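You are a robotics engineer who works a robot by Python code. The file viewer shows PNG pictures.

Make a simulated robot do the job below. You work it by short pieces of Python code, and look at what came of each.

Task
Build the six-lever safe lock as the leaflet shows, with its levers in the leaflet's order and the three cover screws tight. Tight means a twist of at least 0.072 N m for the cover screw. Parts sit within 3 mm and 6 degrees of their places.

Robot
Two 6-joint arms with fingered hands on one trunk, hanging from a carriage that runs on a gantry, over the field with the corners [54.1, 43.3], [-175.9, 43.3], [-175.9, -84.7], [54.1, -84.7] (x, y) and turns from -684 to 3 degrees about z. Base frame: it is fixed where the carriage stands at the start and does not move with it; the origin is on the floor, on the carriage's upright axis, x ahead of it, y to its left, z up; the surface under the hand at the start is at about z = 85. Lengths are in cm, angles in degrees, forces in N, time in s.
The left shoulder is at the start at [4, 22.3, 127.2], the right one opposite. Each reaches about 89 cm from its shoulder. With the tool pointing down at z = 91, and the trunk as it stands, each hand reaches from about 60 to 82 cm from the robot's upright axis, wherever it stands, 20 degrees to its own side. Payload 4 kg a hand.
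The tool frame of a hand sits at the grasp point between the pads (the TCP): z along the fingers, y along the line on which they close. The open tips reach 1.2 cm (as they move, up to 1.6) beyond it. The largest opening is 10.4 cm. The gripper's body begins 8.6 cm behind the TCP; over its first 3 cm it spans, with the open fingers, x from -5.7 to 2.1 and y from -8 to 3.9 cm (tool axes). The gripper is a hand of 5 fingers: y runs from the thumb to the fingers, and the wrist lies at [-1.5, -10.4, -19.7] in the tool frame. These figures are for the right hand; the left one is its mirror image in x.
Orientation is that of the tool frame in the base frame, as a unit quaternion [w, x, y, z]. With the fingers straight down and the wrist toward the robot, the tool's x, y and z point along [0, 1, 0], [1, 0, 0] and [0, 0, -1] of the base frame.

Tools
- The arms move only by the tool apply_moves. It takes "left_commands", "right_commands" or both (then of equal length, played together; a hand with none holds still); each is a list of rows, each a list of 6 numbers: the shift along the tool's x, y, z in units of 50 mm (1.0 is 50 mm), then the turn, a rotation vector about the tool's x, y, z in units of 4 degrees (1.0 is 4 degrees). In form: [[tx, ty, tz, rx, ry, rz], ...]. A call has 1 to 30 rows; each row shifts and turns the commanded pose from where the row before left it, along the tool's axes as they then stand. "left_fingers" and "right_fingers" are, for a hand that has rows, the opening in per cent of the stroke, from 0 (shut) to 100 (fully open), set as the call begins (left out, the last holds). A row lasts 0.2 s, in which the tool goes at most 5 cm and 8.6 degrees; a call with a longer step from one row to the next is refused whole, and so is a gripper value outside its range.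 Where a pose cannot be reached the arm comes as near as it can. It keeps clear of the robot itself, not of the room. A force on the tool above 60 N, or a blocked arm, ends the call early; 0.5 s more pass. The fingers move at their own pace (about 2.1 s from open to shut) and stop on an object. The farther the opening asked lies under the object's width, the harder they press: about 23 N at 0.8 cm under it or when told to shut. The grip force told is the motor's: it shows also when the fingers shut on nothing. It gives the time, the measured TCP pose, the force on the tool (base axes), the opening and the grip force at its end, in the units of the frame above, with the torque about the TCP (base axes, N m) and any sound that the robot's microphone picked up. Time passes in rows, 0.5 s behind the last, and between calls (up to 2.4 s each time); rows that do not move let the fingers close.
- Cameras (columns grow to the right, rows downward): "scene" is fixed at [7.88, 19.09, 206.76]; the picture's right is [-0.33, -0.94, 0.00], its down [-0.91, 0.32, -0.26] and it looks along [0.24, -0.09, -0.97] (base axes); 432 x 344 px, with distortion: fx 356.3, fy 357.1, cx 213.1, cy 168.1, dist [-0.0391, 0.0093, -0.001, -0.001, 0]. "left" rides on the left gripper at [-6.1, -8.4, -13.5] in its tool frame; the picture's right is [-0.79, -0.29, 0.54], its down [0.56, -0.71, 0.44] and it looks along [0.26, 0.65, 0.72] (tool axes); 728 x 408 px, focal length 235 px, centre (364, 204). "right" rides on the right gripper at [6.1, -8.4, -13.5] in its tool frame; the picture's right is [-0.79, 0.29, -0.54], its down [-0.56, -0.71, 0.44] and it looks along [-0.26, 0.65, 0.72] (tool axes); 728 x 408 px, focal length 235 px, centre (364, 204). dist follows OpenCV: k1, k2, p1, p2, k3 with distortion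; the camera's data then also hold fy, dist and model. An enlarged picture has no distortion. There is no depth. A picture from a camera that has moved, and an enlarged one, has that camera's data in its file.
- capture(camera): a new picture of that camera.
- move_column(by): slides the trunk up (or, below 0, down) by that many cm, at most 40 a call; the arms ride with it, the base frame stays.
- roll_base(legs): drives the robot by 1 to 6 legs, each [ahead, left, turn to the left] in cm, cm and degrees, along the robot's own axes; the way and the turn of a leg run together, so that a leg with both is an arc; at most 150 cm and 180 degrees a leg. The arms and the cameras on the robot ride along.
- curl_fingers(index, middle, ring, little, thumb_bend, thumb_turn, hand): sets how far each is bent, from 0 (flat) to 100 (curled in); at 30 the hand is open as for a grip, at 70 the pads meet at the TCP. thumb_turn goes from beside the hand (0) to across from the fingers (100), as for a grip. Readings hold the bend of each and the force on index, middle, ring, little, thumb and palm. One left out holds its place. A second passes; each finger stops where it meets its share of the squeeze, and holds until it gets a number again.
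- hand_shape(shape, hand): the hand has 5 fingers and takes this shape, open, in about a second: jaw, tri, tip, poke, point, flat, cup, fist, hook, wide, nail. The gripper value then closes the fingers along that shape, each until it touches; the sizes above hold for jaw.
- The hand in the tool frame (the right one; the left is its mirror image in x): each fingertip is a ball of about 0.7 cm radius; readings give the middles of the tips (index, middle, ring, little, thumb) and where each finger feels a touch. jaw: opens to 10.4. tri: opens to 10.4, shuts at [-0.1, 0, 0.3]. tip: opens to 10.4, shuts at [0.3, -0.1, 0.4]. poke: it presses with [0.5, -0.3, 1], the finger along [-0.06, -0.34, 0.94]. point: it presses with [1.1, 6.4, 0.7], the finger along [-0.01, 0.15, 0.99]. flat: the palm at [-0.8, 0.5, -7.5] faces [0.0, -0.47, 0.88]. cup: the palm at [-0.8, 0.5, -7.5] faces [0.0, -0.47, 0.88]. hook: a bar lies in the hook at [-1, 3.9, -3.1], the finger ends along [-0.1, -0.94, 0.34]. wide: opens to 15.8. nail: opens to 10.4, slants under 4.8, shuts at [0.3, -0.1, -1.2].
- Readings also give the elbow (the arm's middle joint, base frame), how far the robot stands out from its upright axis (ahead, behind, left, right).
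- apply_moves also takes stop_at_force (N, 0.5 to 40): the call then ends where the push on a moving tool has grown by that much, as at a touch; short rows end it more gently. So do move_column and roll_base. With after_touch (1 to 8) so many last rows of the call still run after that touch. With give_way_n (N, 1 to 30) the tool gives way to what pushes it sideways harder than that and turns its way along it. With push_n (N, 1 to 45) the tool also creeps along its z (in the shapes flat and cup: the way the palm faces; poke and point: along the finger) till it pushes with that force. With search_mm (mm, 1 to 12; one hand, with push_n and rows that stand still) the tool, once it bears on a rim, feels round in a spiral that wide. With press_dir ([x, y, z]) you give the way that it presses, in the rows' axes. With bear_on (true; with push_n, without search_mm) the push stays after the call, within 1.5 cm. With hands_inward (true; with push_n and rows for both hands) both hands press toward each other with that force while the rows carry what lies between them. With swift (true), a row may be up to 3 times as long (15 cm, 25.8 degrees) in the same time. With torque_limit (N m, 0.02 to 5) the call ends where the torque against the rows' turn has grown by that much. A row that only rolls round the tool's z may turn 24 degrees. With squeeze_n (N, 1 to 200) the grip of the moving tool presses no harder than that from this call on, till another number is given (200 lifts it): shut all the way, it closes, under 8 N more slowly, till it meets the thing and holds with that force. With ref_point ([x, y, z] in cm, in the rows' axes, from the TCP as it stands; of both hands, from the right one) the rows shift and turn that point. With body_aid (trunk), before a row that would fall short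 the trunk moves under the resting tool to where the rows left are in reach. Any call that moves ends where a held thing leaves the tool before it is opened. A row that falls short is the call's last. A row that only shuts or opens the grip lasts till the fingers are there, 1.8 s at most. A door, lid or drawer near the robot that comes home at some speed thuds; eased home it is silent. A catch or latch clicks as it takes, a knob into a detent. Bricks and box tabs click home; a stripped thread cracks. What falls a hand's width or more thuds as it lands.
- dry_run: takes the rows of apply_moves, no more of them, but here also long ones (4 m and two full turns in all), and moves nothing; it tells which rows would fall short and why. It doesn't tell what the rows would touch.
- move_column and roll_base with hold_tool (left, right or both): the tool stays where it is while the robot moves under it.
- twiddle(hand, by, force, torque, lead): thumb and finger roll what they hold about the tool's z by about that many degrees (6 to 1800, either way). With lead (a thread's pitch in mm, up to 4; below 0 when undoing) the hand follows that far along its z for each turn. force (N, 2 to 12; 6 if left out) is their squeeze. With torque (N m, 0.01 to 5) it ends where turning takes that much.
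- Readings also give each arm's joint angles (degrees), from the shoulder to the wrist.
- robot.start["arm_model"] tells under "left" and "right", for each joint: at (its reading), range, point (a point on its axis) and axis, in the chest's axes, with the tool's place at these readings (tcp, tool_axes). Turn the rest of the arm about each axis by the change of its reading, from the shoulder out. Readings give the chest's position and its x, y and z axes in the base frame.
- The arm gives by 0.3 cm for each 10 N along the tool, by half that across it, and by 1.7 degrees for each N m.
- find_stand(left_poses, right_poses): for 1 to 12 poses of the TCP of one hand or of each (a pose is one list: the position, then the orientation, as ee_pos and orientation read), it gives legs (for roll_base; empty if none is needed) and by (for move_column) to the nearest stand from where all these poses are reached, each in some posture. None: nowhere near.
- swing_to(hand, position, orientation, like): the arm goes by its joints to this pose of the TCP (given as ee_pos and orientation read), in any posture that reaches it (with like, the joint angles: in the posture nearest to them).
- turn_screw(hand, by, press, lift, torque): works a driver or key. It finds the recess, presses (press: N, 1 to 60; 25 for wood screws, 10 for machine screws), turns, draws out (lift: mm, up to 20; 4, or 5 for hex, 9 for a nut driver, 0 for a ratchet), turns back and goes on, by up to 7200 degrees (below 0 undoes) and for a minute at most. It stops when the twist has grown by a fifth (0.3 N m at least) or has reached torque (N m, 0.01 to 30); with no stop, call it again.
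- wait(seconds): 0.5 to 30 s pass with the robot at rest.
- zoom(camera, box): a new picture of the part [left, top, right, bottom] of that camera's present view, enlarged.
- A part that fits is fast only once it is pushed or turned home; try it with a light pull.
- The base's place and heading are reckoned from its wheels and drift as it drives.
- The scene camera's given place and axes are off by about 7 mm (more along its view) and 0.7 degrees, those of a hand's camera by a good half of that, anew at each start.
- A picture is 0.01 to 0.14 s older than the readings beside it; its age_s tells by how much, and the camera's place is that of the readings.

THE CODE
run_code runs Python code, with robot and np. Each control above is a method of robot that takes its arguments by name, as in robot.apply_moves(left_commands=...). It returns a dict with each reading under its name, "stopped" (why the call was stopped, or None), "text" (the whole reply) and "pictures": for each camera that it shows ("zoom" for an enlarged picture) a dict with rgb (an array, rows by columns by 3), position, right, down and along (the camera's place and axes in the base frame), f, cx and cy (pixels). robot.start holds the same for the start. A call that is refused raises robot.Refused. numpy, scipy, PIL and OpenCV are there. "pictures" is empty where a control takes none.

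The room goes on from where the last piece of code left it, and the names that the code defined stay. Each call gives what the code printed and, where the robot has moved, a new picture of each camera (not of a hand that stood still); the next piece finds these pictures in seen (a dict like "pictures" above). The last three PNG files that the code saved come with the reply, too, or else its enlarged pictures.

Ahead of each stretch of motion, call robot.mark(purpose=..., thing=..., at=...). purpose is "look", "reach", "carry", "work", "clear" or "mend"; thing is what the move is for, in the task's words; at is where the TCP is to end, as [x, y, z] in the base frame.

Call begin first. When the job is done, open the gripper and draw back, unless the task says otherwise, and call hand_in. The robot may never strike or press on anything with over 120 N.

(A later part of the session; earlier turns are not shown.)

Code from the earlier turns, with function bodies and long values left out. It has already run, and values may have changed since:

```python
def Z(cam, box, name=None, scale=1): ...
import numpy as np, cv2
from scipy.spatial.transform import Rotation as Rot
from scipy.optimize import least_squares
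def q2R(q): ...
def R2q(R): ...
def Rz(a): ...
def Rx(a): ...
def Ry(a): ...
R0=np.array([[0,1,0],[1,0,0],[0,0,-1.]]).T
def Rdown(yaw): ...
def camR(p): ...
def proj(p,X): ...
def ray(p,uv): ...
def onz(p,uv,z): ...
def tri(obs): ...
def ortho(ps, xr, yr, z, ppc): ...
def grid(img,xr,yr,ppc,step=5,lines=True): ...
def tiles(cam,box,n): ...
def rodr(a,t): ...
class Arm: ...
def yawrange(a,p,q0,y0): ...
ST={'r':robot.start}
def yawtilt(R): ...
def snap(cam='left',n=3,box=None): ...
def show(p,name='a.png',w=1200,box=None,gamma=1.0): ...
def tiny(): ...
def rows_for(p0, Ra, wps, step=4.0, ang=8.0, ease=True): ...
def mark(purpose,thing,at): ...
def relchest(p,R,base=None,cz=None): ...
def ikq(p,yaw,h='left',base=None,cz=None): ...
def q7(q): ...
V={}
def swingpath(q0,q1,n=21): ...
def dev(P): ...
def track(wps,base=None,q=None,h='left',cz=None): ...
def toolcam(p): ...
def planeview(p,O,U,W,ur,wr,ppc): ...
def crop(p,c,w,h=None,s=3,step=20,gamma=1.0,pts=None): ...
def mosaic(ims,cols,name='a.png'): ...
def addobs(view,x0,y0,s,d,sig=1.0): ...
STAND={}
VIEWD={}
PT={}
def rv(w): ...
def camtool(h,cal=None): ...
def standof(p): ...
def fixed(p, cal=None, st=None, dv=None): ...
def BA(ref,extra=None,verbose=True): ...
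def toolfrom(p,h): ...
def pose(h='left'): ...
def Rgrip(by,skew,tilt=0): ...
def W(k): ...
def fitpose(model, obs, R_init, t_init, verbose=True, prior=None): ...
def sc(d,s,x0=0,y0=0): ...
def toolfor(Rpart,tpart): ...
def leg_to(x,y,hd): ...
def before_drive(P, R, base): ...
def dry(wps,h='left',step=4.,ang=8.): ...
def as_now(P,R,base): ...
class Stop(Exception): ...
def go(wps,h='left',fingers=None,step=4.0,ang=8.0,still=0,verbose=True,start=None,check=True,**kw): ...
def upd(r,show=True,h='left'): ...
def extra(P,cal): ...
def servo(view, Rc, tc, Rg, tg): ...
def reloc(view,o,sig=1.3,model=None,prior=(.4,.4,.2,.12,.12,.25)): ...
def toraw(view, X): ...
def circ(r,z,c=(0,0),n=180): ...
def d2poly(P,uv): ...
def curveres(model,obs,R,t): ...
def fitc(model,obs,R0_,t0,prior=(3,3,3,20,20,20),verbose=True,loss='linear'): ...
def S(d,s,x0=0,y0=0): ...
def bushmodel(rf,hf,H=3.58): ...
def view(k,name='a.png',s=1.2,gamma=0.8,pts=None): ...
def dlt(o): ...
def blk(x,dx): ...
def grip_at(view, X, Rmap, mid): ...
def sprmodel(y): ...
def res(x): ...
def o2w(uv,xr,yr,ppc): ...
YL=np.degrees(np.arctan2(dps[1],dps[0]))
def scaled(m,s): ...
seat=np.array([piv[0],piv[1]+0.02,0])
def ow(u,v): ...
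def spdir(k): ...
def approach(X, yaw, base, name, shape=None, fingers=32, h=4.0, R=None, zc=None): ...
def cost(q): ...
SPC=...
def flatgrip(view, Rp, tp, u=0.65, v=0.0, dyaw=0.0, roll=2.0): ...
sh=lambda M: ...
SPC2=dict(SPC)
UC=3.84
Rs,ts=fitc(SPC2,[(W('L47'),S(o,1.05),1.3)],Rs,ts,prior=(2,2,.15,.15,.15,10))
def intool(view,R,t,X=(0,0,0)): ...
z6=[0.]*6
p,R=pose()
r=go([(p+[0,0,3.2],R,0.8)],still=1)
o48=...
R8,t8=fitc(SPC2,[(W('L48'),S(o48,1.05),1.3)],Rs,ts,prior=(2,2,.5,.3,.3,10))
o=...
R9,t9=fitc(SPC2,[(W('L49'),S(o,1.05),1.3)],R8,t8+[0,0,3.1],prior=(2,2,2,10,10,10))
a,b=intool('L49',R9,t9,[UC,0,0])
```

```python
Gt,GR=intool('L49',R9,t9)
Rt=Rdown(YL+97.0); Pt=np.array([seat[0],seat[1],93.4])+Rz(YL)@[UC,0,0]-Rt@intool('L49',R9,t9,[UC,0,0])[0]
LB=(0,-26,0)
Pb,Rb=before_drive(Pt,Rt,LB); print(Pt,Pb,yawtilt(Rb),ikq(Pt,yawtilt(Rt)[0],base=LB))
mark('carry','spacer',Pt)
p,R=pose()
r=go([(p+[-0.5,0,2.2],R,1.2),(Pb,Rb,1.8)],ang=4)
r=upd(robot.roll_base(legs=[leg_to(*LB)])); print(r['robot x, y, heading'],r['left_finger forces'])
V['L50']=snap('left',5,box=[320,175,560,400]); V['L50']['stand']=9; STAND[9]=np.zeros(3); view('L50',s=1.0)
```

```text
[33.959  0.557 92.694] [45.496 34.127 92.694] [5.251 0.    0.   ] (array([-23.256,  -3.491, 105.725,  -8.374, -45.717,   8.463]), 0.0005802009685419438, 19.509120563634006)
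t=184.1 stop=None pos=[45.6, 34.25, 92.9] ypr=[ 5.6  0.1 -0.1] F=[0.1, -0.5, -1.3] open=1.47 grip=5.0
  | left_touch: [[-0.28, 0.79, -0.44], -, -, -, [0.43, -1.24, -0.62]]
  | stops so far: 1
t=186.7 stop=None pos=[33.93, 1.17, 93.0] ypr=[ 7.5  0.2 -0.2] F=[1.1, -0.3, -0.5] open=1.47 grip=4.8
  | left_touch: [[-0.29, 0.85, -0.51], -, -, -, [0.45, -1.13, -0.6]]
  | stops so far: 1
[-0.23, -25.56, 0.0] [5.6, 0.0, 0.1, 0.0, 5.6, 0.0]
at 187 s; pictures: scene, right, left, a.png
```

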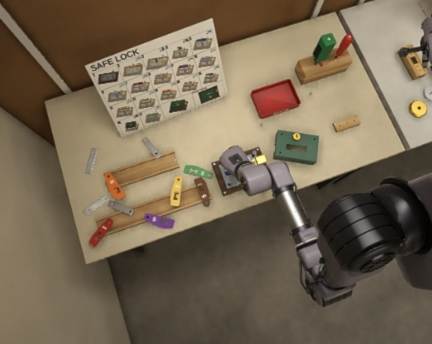

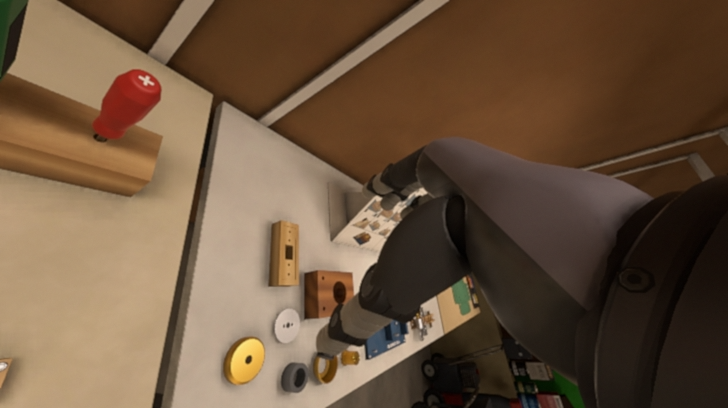

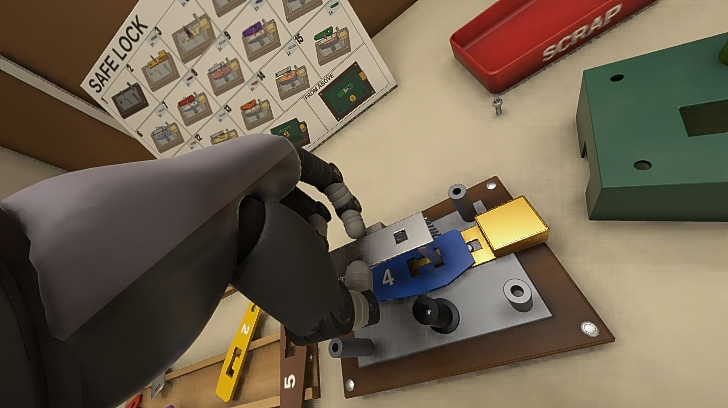

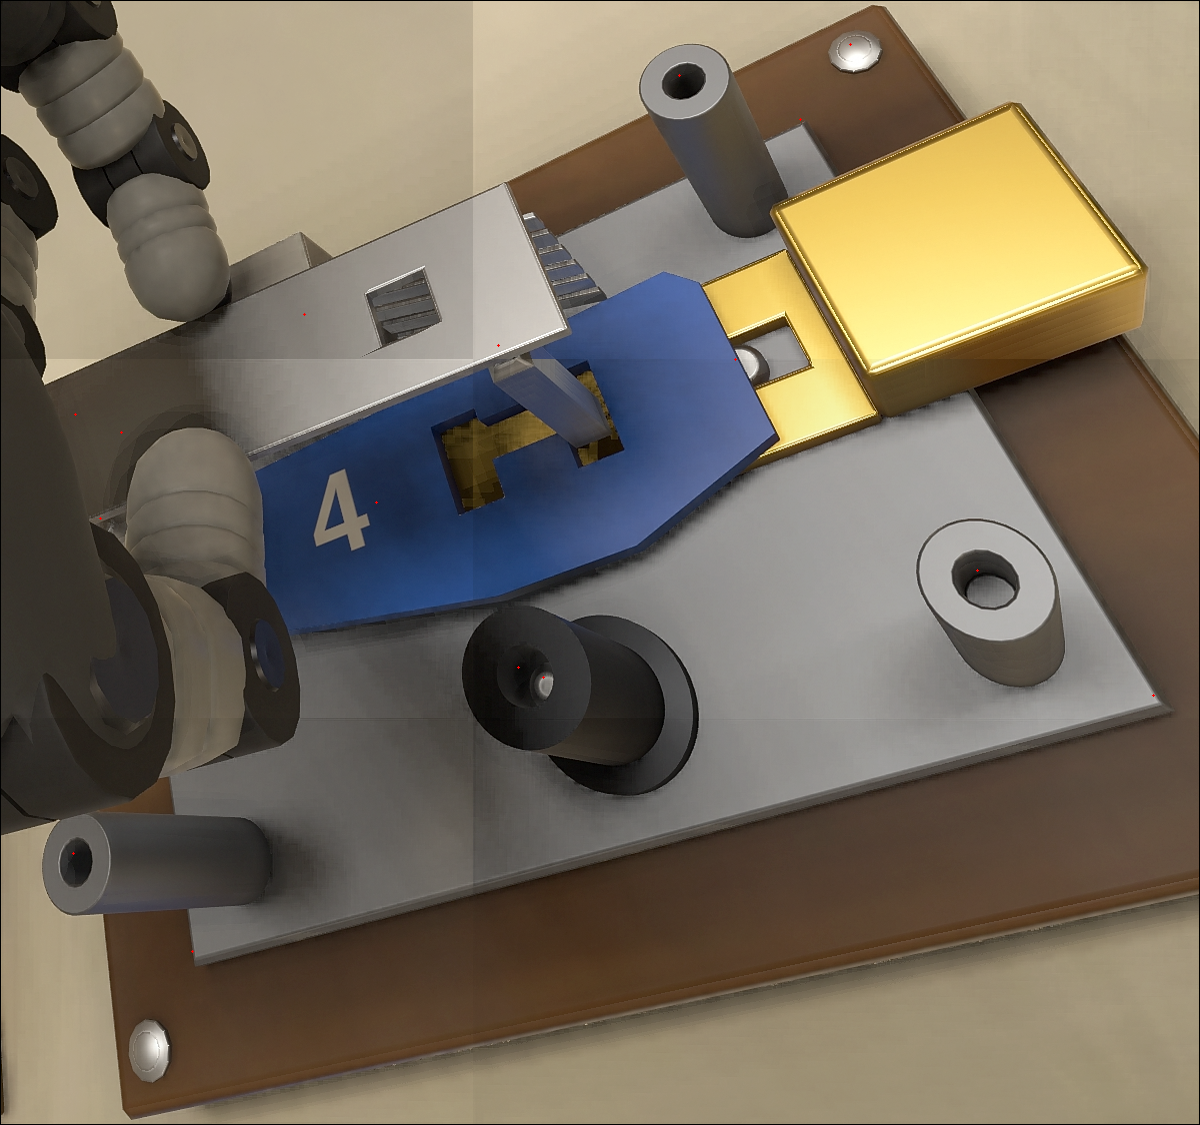

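```python
reloc('L50',dict(bushtop=(526,677),PL=(76,862),PN=(986,579),PF=(684,81),cNL=(195,961),wNL=(150,1050),wFR=(855,50),cFR=(803,124),cNR=(1168,705),key=(543,684)))
o=dict(b=(506,183),d=(567,327),q1=(365,292),q2=(425,266),q3=(442,322),q4=(381,349),near=[(300,439),(450,377)],far=[(100,360),(400,229)])
w=W('L50')
R_,t_=fitc(SPC2,[(w,o,1.1)],w['tR']@GR,w['tp']+w['tR']@Gt,prior=(.3,.3,.15,5,5,5))
a,b=intool('L50',R_,t_,[UC,0,0]); print(a,Rot.from_matrix(R0@b).as_euler('ZYX',degrees=True))
print(np.linalg.norm(SPC['hole'][0][:2]))
V['S21']=snap('scene',6,box=[205,140,277,197]); show(V['S21'],'b.png',w=900,gamma=0.8)
crop(w,(450,300),360,300,s=3.3,step=20,gamma=0.8,pts=proj(w,np.array([SPC2[k] for k in ('b','d','q1','q2','q3','q4')])@R_.T+t_)).save('a.png')
```

```text
reloc L50 [ 0.107  0.023 -0.005  0.104 -0.105 -0.052] px [2.5 0.3 0.6 1.  1.  2.7 1.9 2.1 4.2 5.2]
t [33.956  4.737 93.911] ypr [-89.384   5.441  -0.802] rms 1.40 max 2.6 sd [0.05 0.02 0.09 0.68 0.8  0.36]
[-0.224 -0.172 -0.571] [-96.866   5.338  -0.763]
0.465
at 187 s; pictures: b.png, a.png
```

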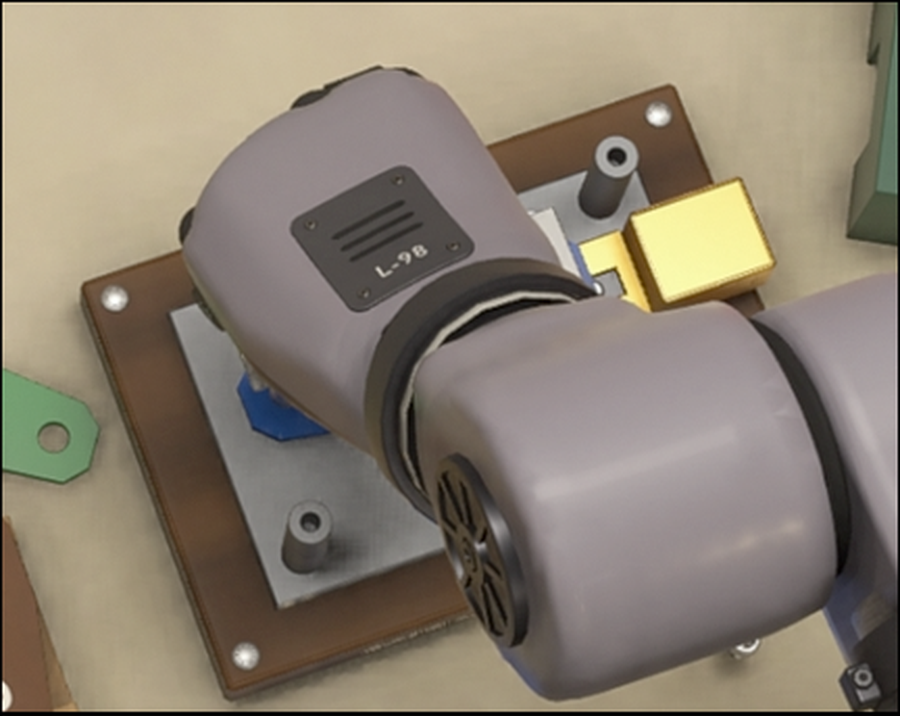

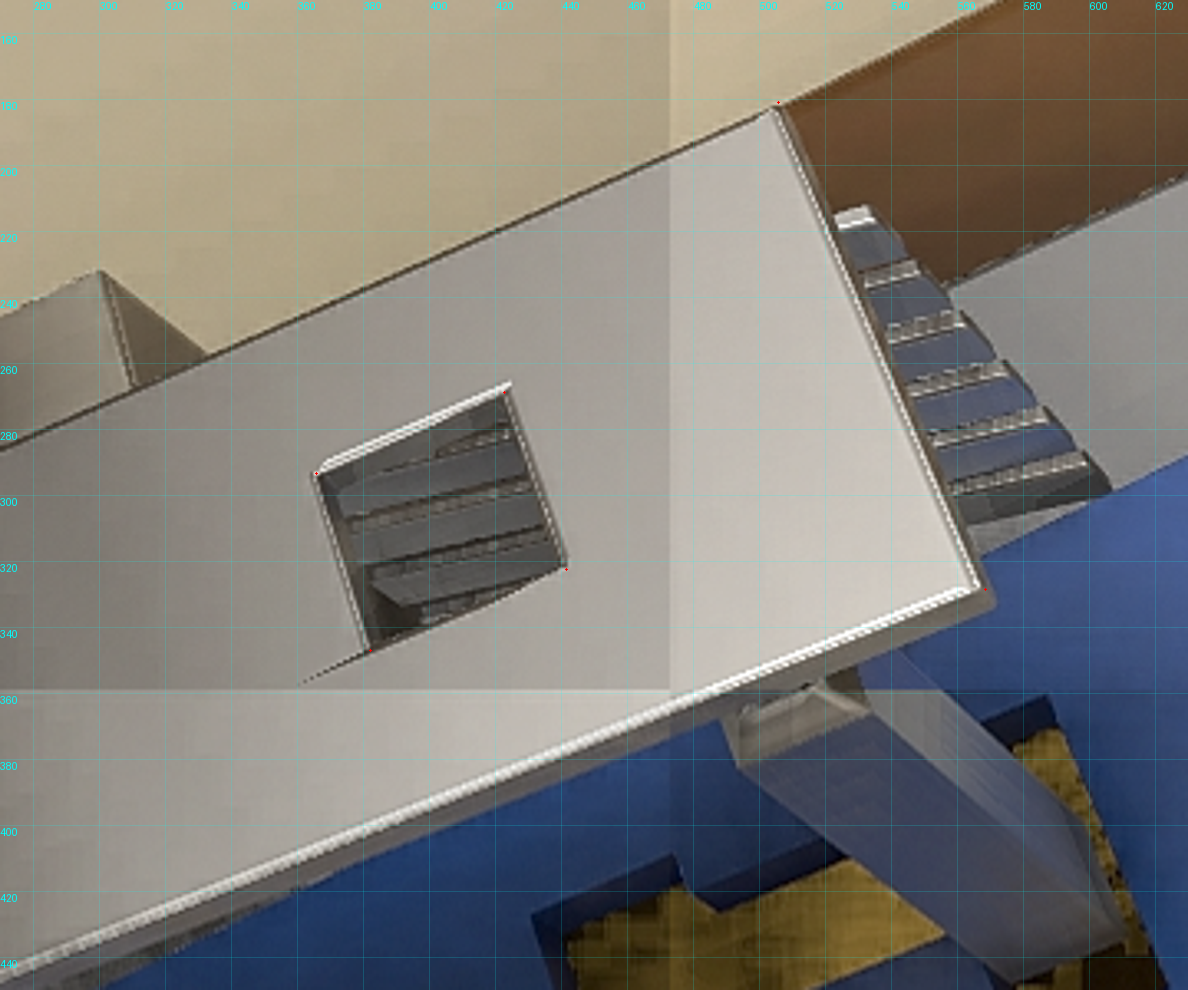

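```python
o50=dict(b=(506,182),d=(567,327),q1=(365,293),q2=(423,267),q3=(441,322),q4=(381,347),near=[(280,447),(450,377)],far=[(280,281),(400,229)])
o49=S(dict(b=(567,96),d=(645,285),q1=(389,244),q2=(465,206),q3=(488,278),q4=(410,314)),1.05)
o48s=S(o48,1.05)
for k in ('b','d','q1','q2','q3','q4'):
    f=lambda v,o:(np.array(o[k])-[V[v]['cx'],V[v]['cy']])/V[v]['f']*1175
    print(k,f('L48',o48s).round(1),f('L49',o49).round(1),f('L50',o50).round(1))
# fit with the grip line held at the height it had on the table
def fit_sp(view,o,sig=1.1,zc=-0.68,zs=0.04,model=None,verbose=True):
    w=W(view); M=SPC2 if model is None else model
    def un(x):
        R=R0.T@Rz(x[3])@Ry(x[4])@Rx(x[5]); return R,x[:3]-R@[UC,0,0]
    def res(x):
        R,t=un(x); return np.r_[curveres(M,[(w,o,sig)],w['tR']@R,w['tp']+w['tR']@t),(x[2]-zc)/zs,x[5]/2.]
    s=least_squares(res,[-.2,-.2,-.68,-96,0,0]); R,t=un(s.x)
    if verbose: print(view,'com in tool',s.x[:3].round(2),'ypr',s.x[3:].round(1),'rms %.2f'%np.sqrt(np.mean(s.fun**2)))
    return R,t
for v,o in (('L48',o48s),('L49',S(dict(b=(567,96),d=(645,285),q1=(389,244),q2=(465,206),q3=(488,278),q4=(410,314),near=[(300,434),(500,347)],far=[(100,316),(400,176)]),1.05)),('L50',o50)):
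    fit_sp(v,o); fit_sp(v,o,zs=1)
```

```text
b [266.9  15.3] [279.6  31.2] [285.7  37. ]
d [331.9 162.8] [341.5 181. ] [346.6 181.8]
q1 [131.4 138.2] [138.5 148.5] [144.8 147.8]
q2 [188.4 107.3] [198.8 118.4] [202.8 121.9]
q3 [206.7 161.2] [217.  175.4] [220.8 176.8]
q4 [147.2 192.1] [155.1 204. ] [160.8 201.8]
L48 com in tool [-0.22 -0.18 -0.7 ] ypr [-96.    0.3  -0.8] rms 1.00
L48 com in tool [-0.23 -0.21 -0.75] ypr [-95.9   0.5  -1.2] rms 0.97
L49 com in tool [-0.22 -0.27 -0.69] ypr [-97.    2.4  -0.7] rms 1.48
L49 com in tool [-0.23 -0.27 -0.7 ] ypr [-97.    2.4  -0.8] rms 1.48
L50 com in tool [-0.24 -0.24 -0.66] ypr [-96.7   5.2  -1.6] rms 0.90
L50 com in tool [-0.22 -0.19 -0.58] ypr [-96.8   4.8  -1.1] rms 0.86
at 187 s; pictures: none, as the robot has not moved
```

```python
GR,Gt=fit_sp('L50',o50,zs=0.06)
def sp_goal(view,GR,Gt,z,pitch=0.0,dx=0,dy=0,roll=None):
    w=W(view); Rc=w['tR']@GR; tc=w['tp']+w['tR']@Gt
    if roll is None: roll=Rot.from_matrix(Rc).as_euler('ZYX',degrees=True)[2]
    Rg=Rz(YL)@Ry(pitch)@Rx(roll); tg=np.array([seat[0]+dx,seat[1]+dy,z])
    print('now',tc.round(2),Rot.from_matrix(Rc).as_euler('ZYX',degrees=True).round(1))
    return servo(view,Rc,tc,Rg,tg)
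Pn,Rn=sp_goal('L50',GR,Gt,92.3,pitch=0.0); print(Pn,yawtilt(Rn))
r=go([(Pn,Rn,0.6)],ang=2.5,still=1)
V['L51']=snap('left',5,box=[320,175,560,400]); V['L51']['stand']=9; VIEWD['L51']=VIEWD['L50'].copy(); view('L51',s=1.0)
```

```text
L50 com in tool [-0.23 -0.23 -0.64] ypr [-96.7   5.1  -1.5] rms 0.89
now [33.89  4.72 93.97] [-89.2   5.2  -1.5]
[33.8    0.472 91.642] [ 6.762  0.75  -5.173]
t=187.7 stop=None pos=[33.77, 0.45, 91.69] ypr=[ 6.9  0.7 -5.5] F=[1.0, -0.4, -0.1] open=1.47 grip=4.9
  | left_touch: [[-0.18, 0.85, -0.47], -, -, -, [0.35, -1.15, -0.53]]
  | stops so far: 1
at 188 s; pictures: scene, left, a.png
```

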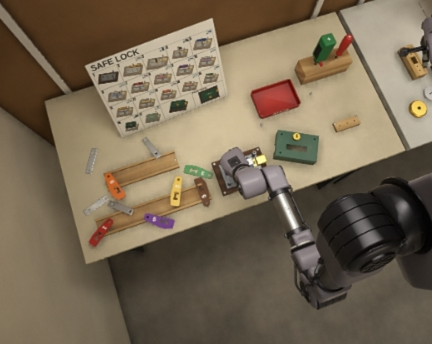

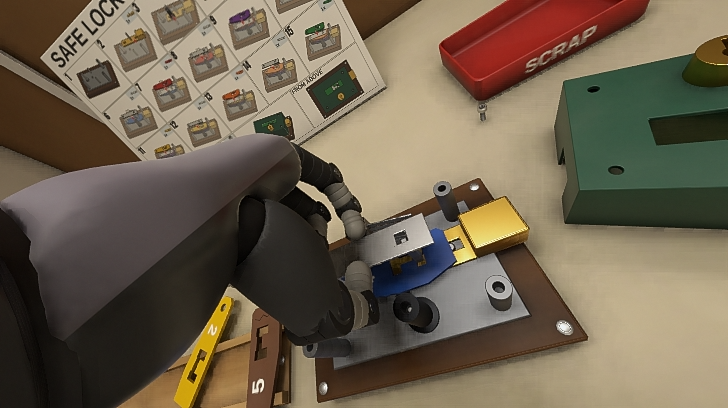

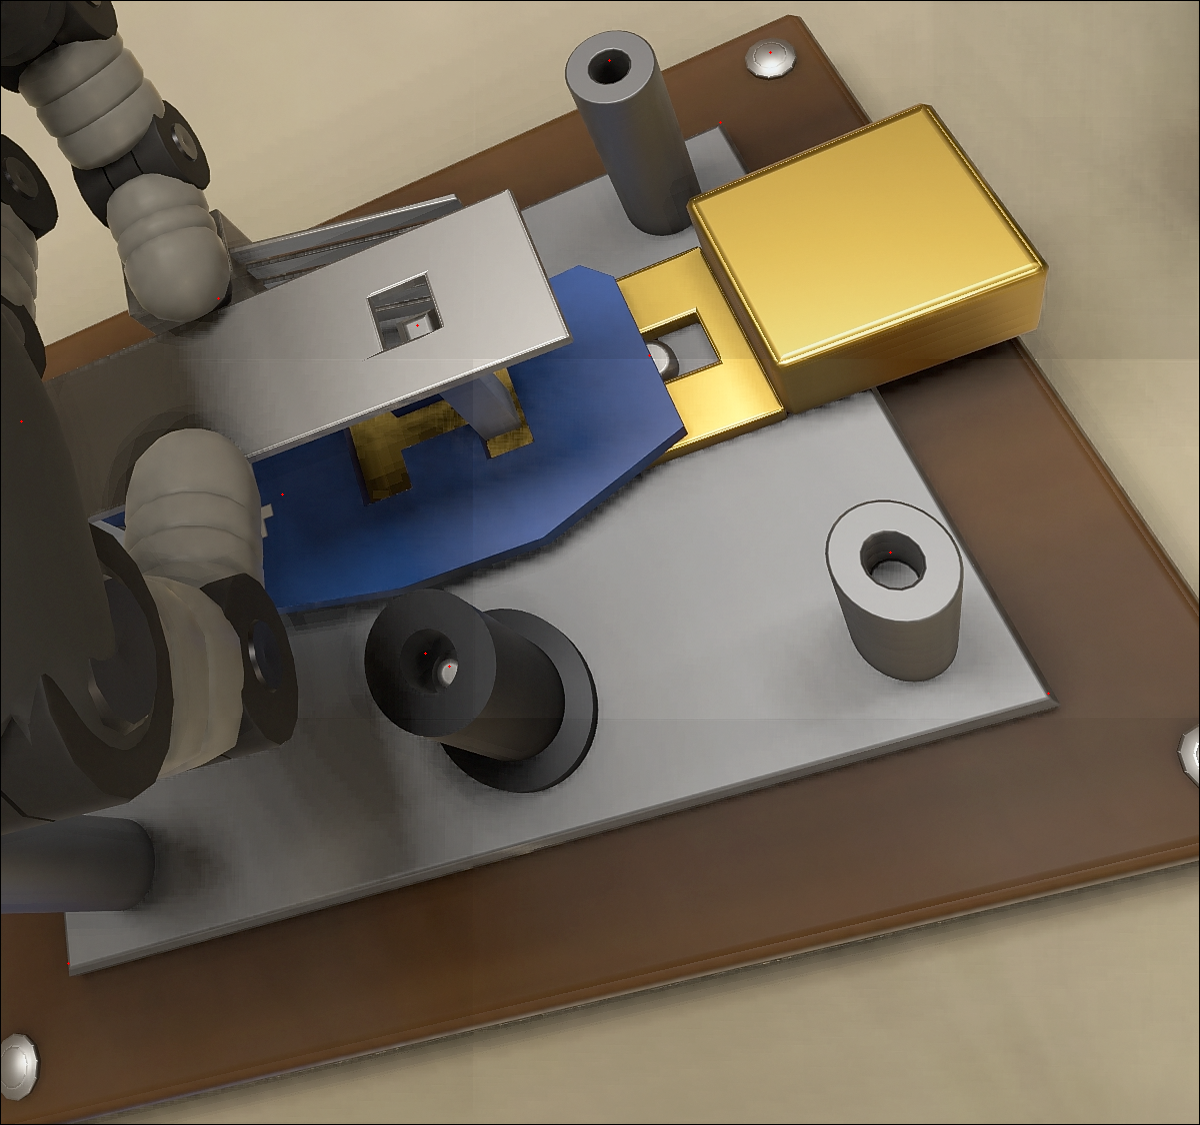

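```python
reloc('L51',dict(bushtop=(430,663),PN=(893,560),PF=(610,66),cNL=(70,970),wFR=(770,59),cFR=(722,128),cNR=(1052,700)))
o51=dict(b=(510,191),d=(570,336),q1=(367,297),q2=(426,273),q3=(443,327),q4=(383,352),near=[(280,450),(450,383)],far=[(280,284),(400,235)])
GR,Gt=fit_sp('L51',o51,zs=0.06)
Pn,Rn=sp_goal('L51',GR,Gt,92.3,pitch=0.0); print(Pn,yawtilt(Rn),pose()[0])
w=W('L51'); R_=w['tR']@GR; t_=w['tp']+w['tR']@Gt
crop(w,(420,300),360,300,s=3.3,step=20,gamma=0.8,pts=np.r_[proj(w,np.array([SPC2[k] for k in ('b','d','q1','q2','q3','q4')])@R_.T+t_),proj(w,PT['stump'])]).save('a.png')
```

```text
reloc L51 [ 0.189  0.008  0.046  0.039 -0.057 -0.161] px [1.9 1.4 1.7 0.9 2.  1.3 1.2]
L51 com in tool [-0.21 -0.23 -0.65] ypr [-97.    7.3  -1.2] rms 1.02
now [33.72  4.12 92.5 ] [-90.1   2.   -1.1]
[33.726  0.444 91.582] [ 7.145  0.82  -7.301] [33.726  0.452 91.655]
at 188 s; pictures: a.png
```

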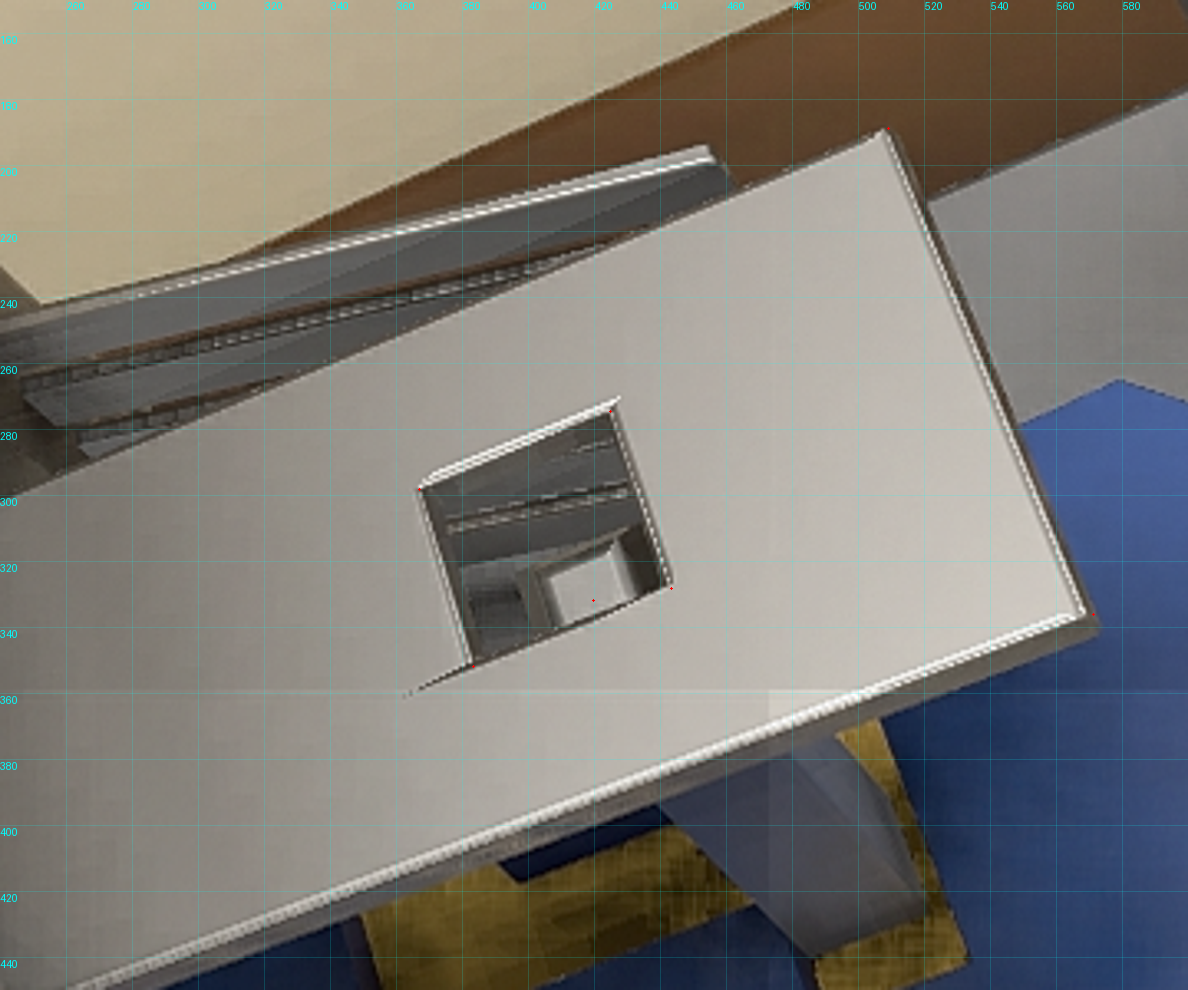

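```python
p,R=pose()
r=go([(Pn+[0,0,-1.0],Rn,0.25)],ang=1.0,stop_at_force=2.0)
print(r['left_fingertips'],r['left_finger forces'])
V['L52']=snap('left',5,box=[320,175,560,400]); V['L52']['stand']=9; VIEWD['L52']=VIEWD['L51'].copy(); view('L52',s=1.0)
```

```text
t=189.0 stop=None pos=[33.71, 0.31, 90.69] ypr=[ 7.  1. -7.] F=[0.0, 0.3, 0.9] open=1.47 grip=5.0
  | left_touch: [[-0.3, 1.06, -0.45], -, -, -, [0.45, -1.27, -0.61]]
  | stops so far: 1
[[-0.76, 1.39, -1.12], [1.0, -0.18, -5.69], [2.64, -0.55, -6.37], [4.24, -0.81, -6.95], [0.05, -1.77, -1.21]] [6.9, 0.0, 0.1, 0.1, 5.3, 0.1]
at 189 s; pictures: scene, left, a.png
```

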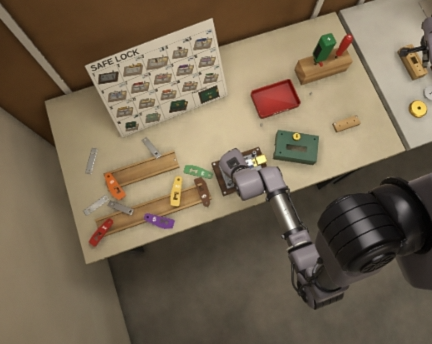

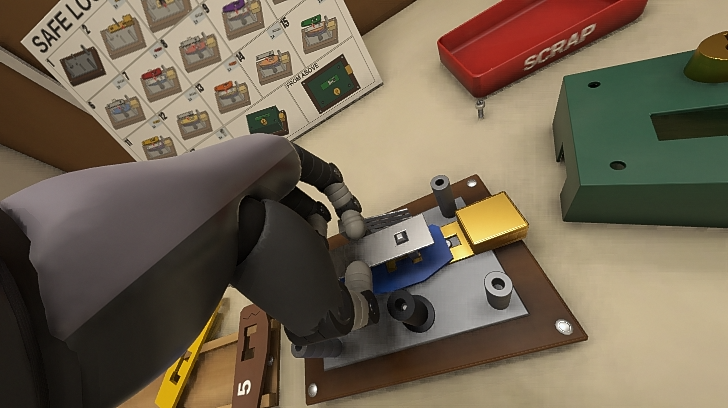

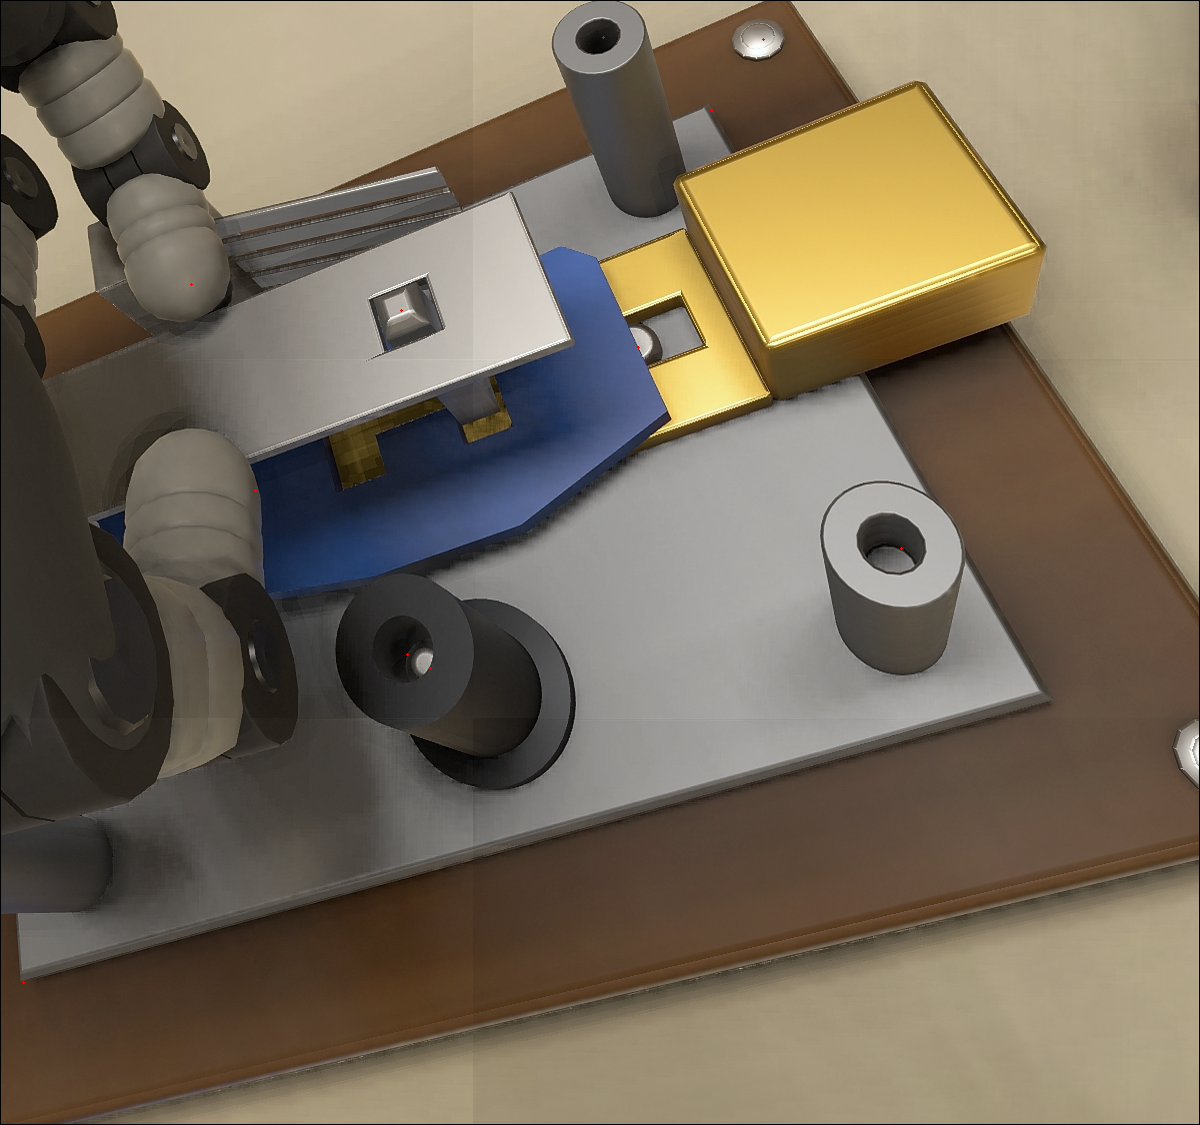

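```python
reloc('L52',dict(bushtop=(404,650),PN=(891,543),PF=(598,36),cNL=(21,977),wFR=(758,39),cFR=(707,108),cNR=(1042,692)))
o52=dict(b=(513,194),d=(572,339),q1=(368,298),q2=(428,274),q3=(445,329),q4=(385,353),near=[(280,451),(450,385)],far=[(280,286),(400,238)])
GR,Gt=fit_sp('L52',o52,zs=0.06)
Pn,Rn=sp_goal('L52',GR,Gt,91.3,pitch=0.0)
w=W('L52'); R_=w['tR']@GR; t_=w['tp']+w['tR']@Gt; print(R_@[6.75,0,0]+t_)
V['S22']=snap('scene',6,box=[205,140,277,197]); show(V['S22'],'b.png',w=900,gamma=0.8)
crop(w,(420,300),360,300,s=3.3,step=20,gamma=0.8,pts=np.r_[proj(w,np.array([SPC2[k] for k in ('b','d','q1','q2','q3','q4')])@R_.T+t_),proj(w,PT['stump'])]).save('a.png')
```

```text
reloc L52 [ 0.107 -0.045  0.09  -0.016  0.042 -0.195] px [1.6 0.8 1.  0.9 0.8 1.4 1.4]
L52 com in tool [-0.22 -0.24 -0.65] ypr [-97.2   7.9  -1.6] rms 1.17
now [33.73  4.1  91.51] [-90.4   0.9  -1.5]
[33.68  -2.649 91.406]
at 189 s; pictures: b.png, a.png
```

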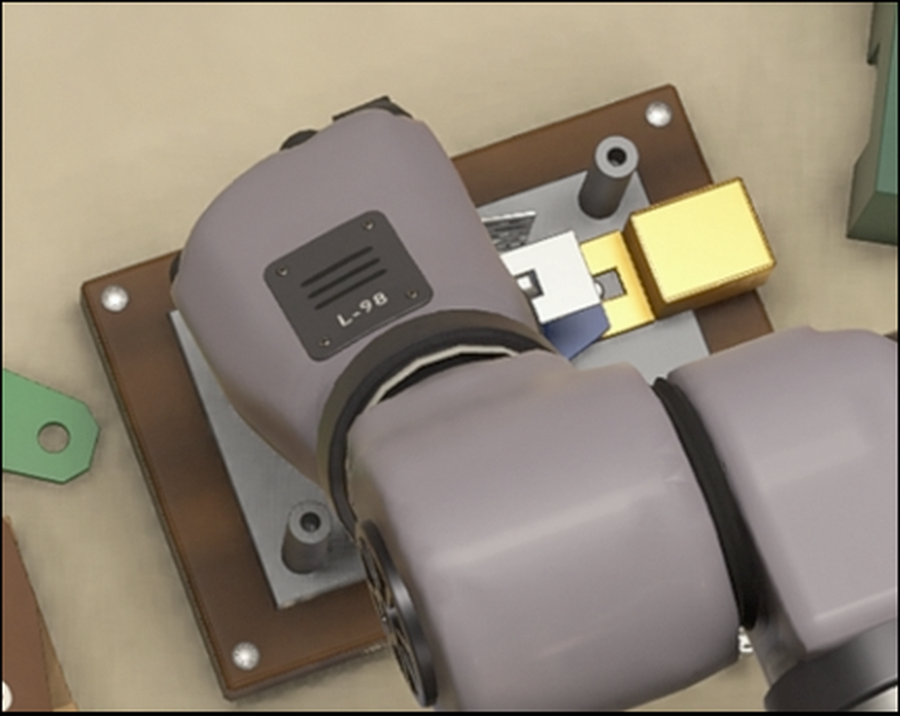

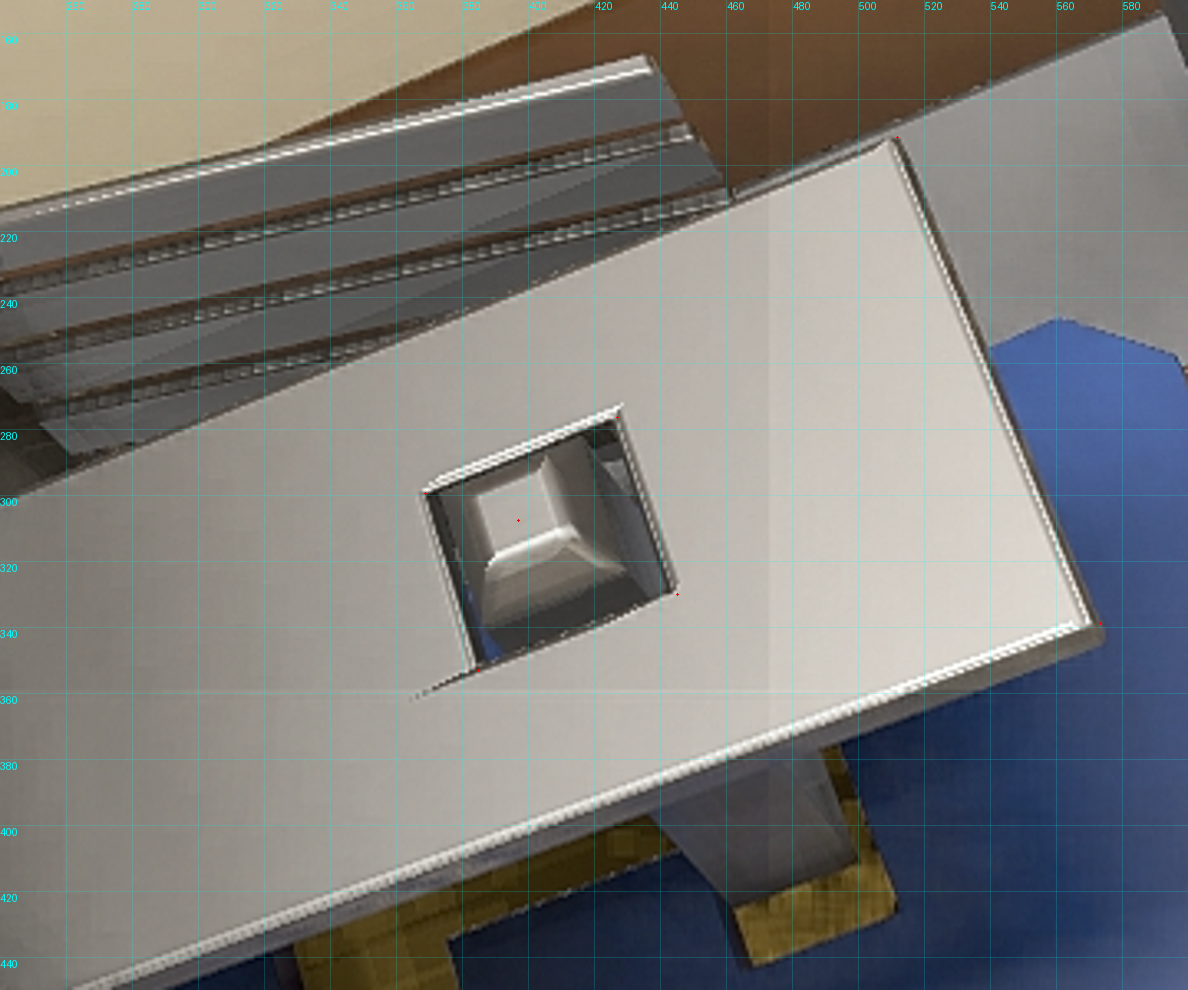

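```python
mark('clear','spacer',pose()[0]+[0,0,6])
r=upd(robot.apply_moves(left_commands=[z6]*3,left_fingers=27))
print(r['left_fingertips'],r['left_finger forces'])
V['L53']=snap('left',5,box=[320,175,560,400]); V['L53']['stand']=9; VIEWD['L53']=VIEWD['L52'].copy(); view('L53',s=1.0)
```

```text
t=190.7 stop=None pos=[33.41, 0.47, 90.69] ypr=[ 6.8  1.  -7. ] F=[-2.11, -0.14, 1.22] open=2.89 grip=0.1
  | left_touch: [[-0.6, 2.28, -0.69], -, -, -, -]
  | stops so far: 1
[[-0.82, 1.91, -1.32], [1.01, -0.41, -4.7], [2.61, -0.74, -5.59], [4.23, -1.03, -6.21], [-0.01, -2.12, -1.29]] [6.9, 0.0, 0.0, 0.1, 0.0, 0.0]
at 191 s; pictures: scene, left, a.png
```

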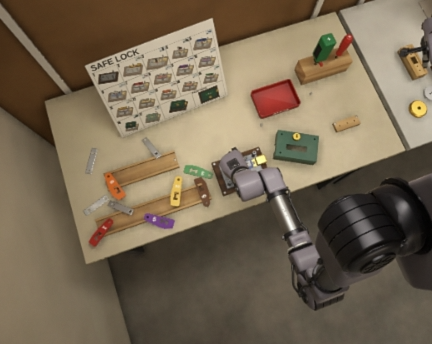

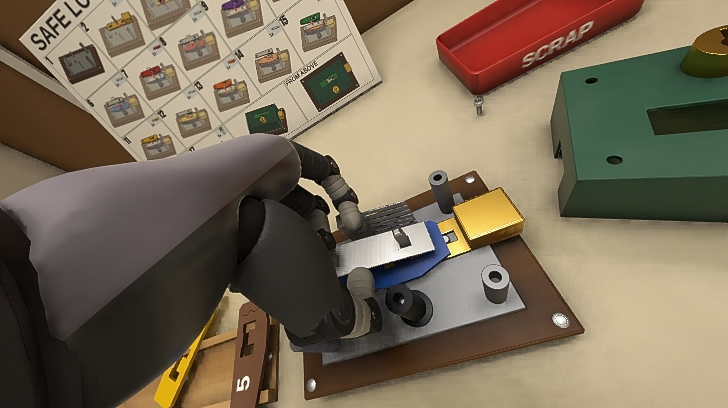

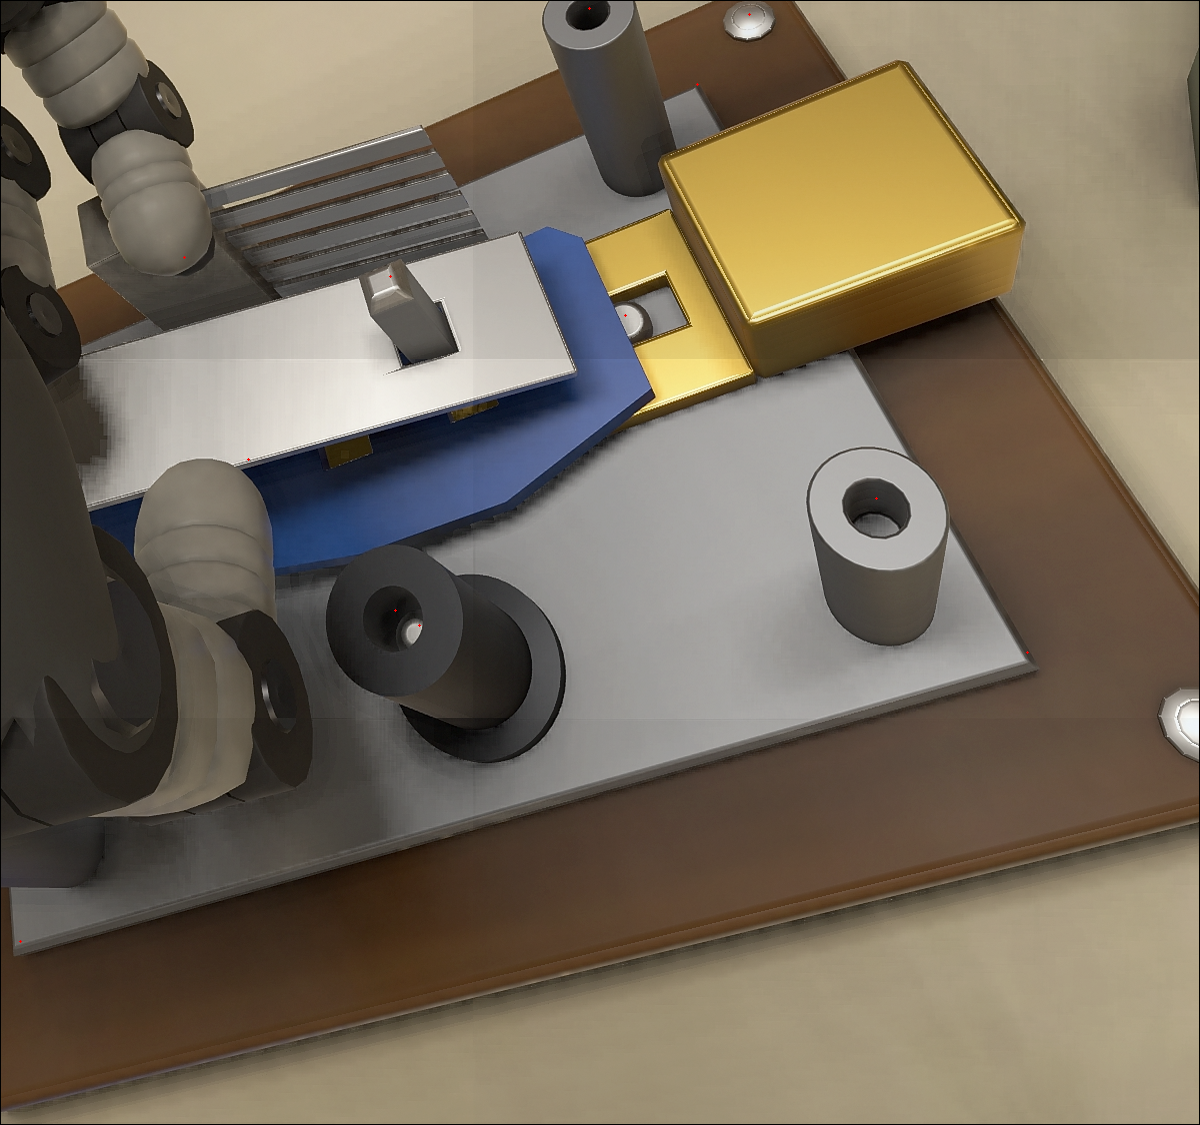

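```python
reloc('L53',dict(bushtop=(394,619),PN=(876,508),PF=(589,14),cNL=(16,950),wFR=(749,21),cFR=(697,88),cNR=(1029,661),stump=(386,280)))
o53=dict(b=(521,233),d=(576,372),q2=(452,299),q3=(459,350),q4=(401,368),near=[(150,490),(400,421)],far=[(150,333),(300,293)])
w=W('L53'); R_,t_=fitc(SPC2,[(w,o53,1.2)],Rz(YL)@Ry(8),np.array([33.7,4.1,91.5]),prior=(.15,.2,2,15,15,1))
print(R_@[6.75,0,0]+t_)
V['S23']=snap('scene',6,box=[205,140,277,197]); show(V['S23'],'b.png',w=900,gamma=0.8)
```

```text
reloc L53 [ 0.194 -0.092  0.054 -0.039 -0.046 -0.175] px [1.5 0.5 0.8 0.3 2.1 0.8 0.6 3.2]
t [33.887  4.08  91.31 ] ypr [-89.832  14.966   6.017] rms 2.33 max 7.1 sd [0.07 0.03 0.15 0.99 1.35 0.45]
[33.907 -2.441 89.567]
at 191 s; pictures: b.png
```

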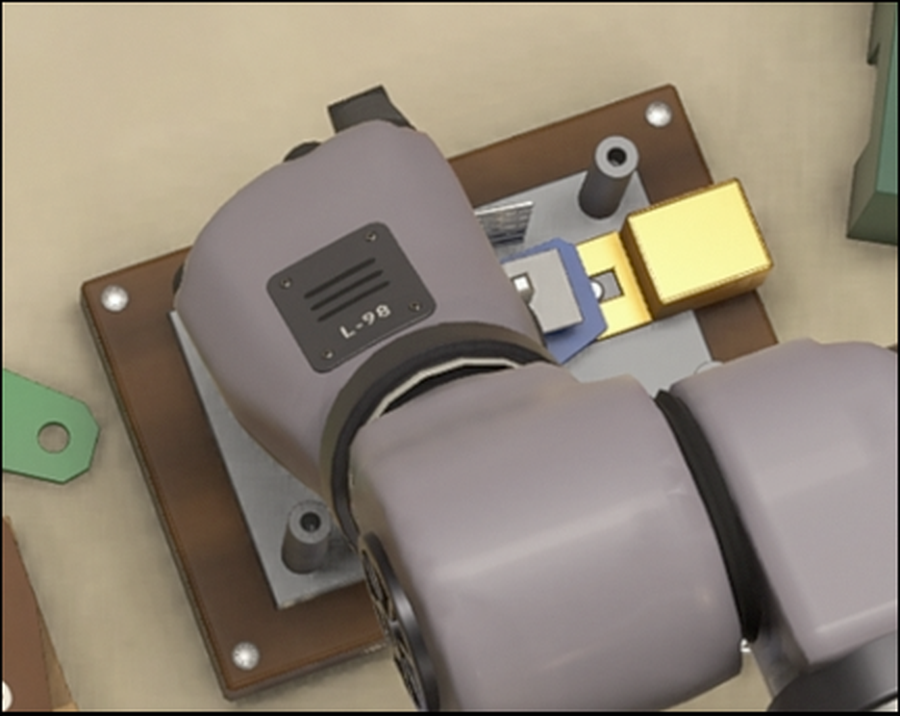

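```python
crop(w,(330,380),540,340,s=2.4,step=20,gamma=0.9,pts=np.r_[proj(w,np.array([SPC2[k] for k in ('b','d','q1','q2','q3','q4')])@R_.T+t_),proj(w,PT['stump'])]).save('a.png')
```

```text
at 191 s; pictures: a.png
```

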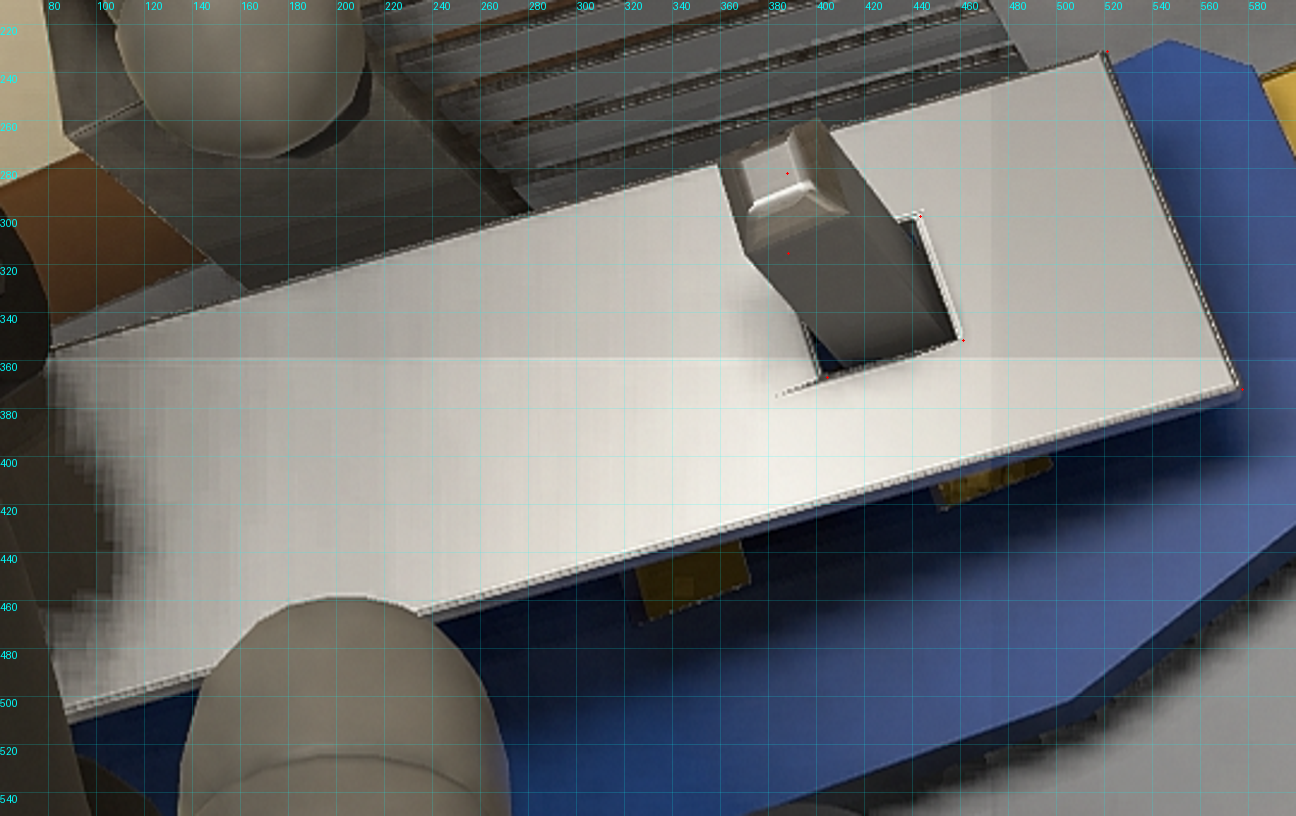

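```python
x0,y0=60,210
o53=S(dict(b=(1104,52),d=(1241,386),q2=(920,213),q3=(962,341),q4=(820,377),near=[(70,712),(420,612),(900,479)],far=[(55,349),(530,213),(900,110)]),2.4,x0,y0)
R_,t_=fitc(SPC2,[(w,o53,1.0)],Rz(YL)@Ry(14),np.array([33.7,4.1,91.5]),prior=(.15,.2,2,15,15,1))
print(R_@[6.75,0,0]+t_, R_@[8.55,0,0]+t_)
print(ST['r']['left_bend'])
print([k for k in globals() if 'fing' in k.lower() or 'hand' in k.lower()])
```

```text
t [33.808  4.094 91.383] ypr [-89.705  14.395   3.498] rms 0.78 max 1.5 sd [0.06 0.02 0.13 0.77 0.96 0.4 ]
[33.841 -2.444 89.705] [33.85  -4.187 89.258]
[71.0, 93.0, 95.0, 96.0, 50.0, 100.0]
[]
at 191 s; pictures: none, as the robot has not moved
```

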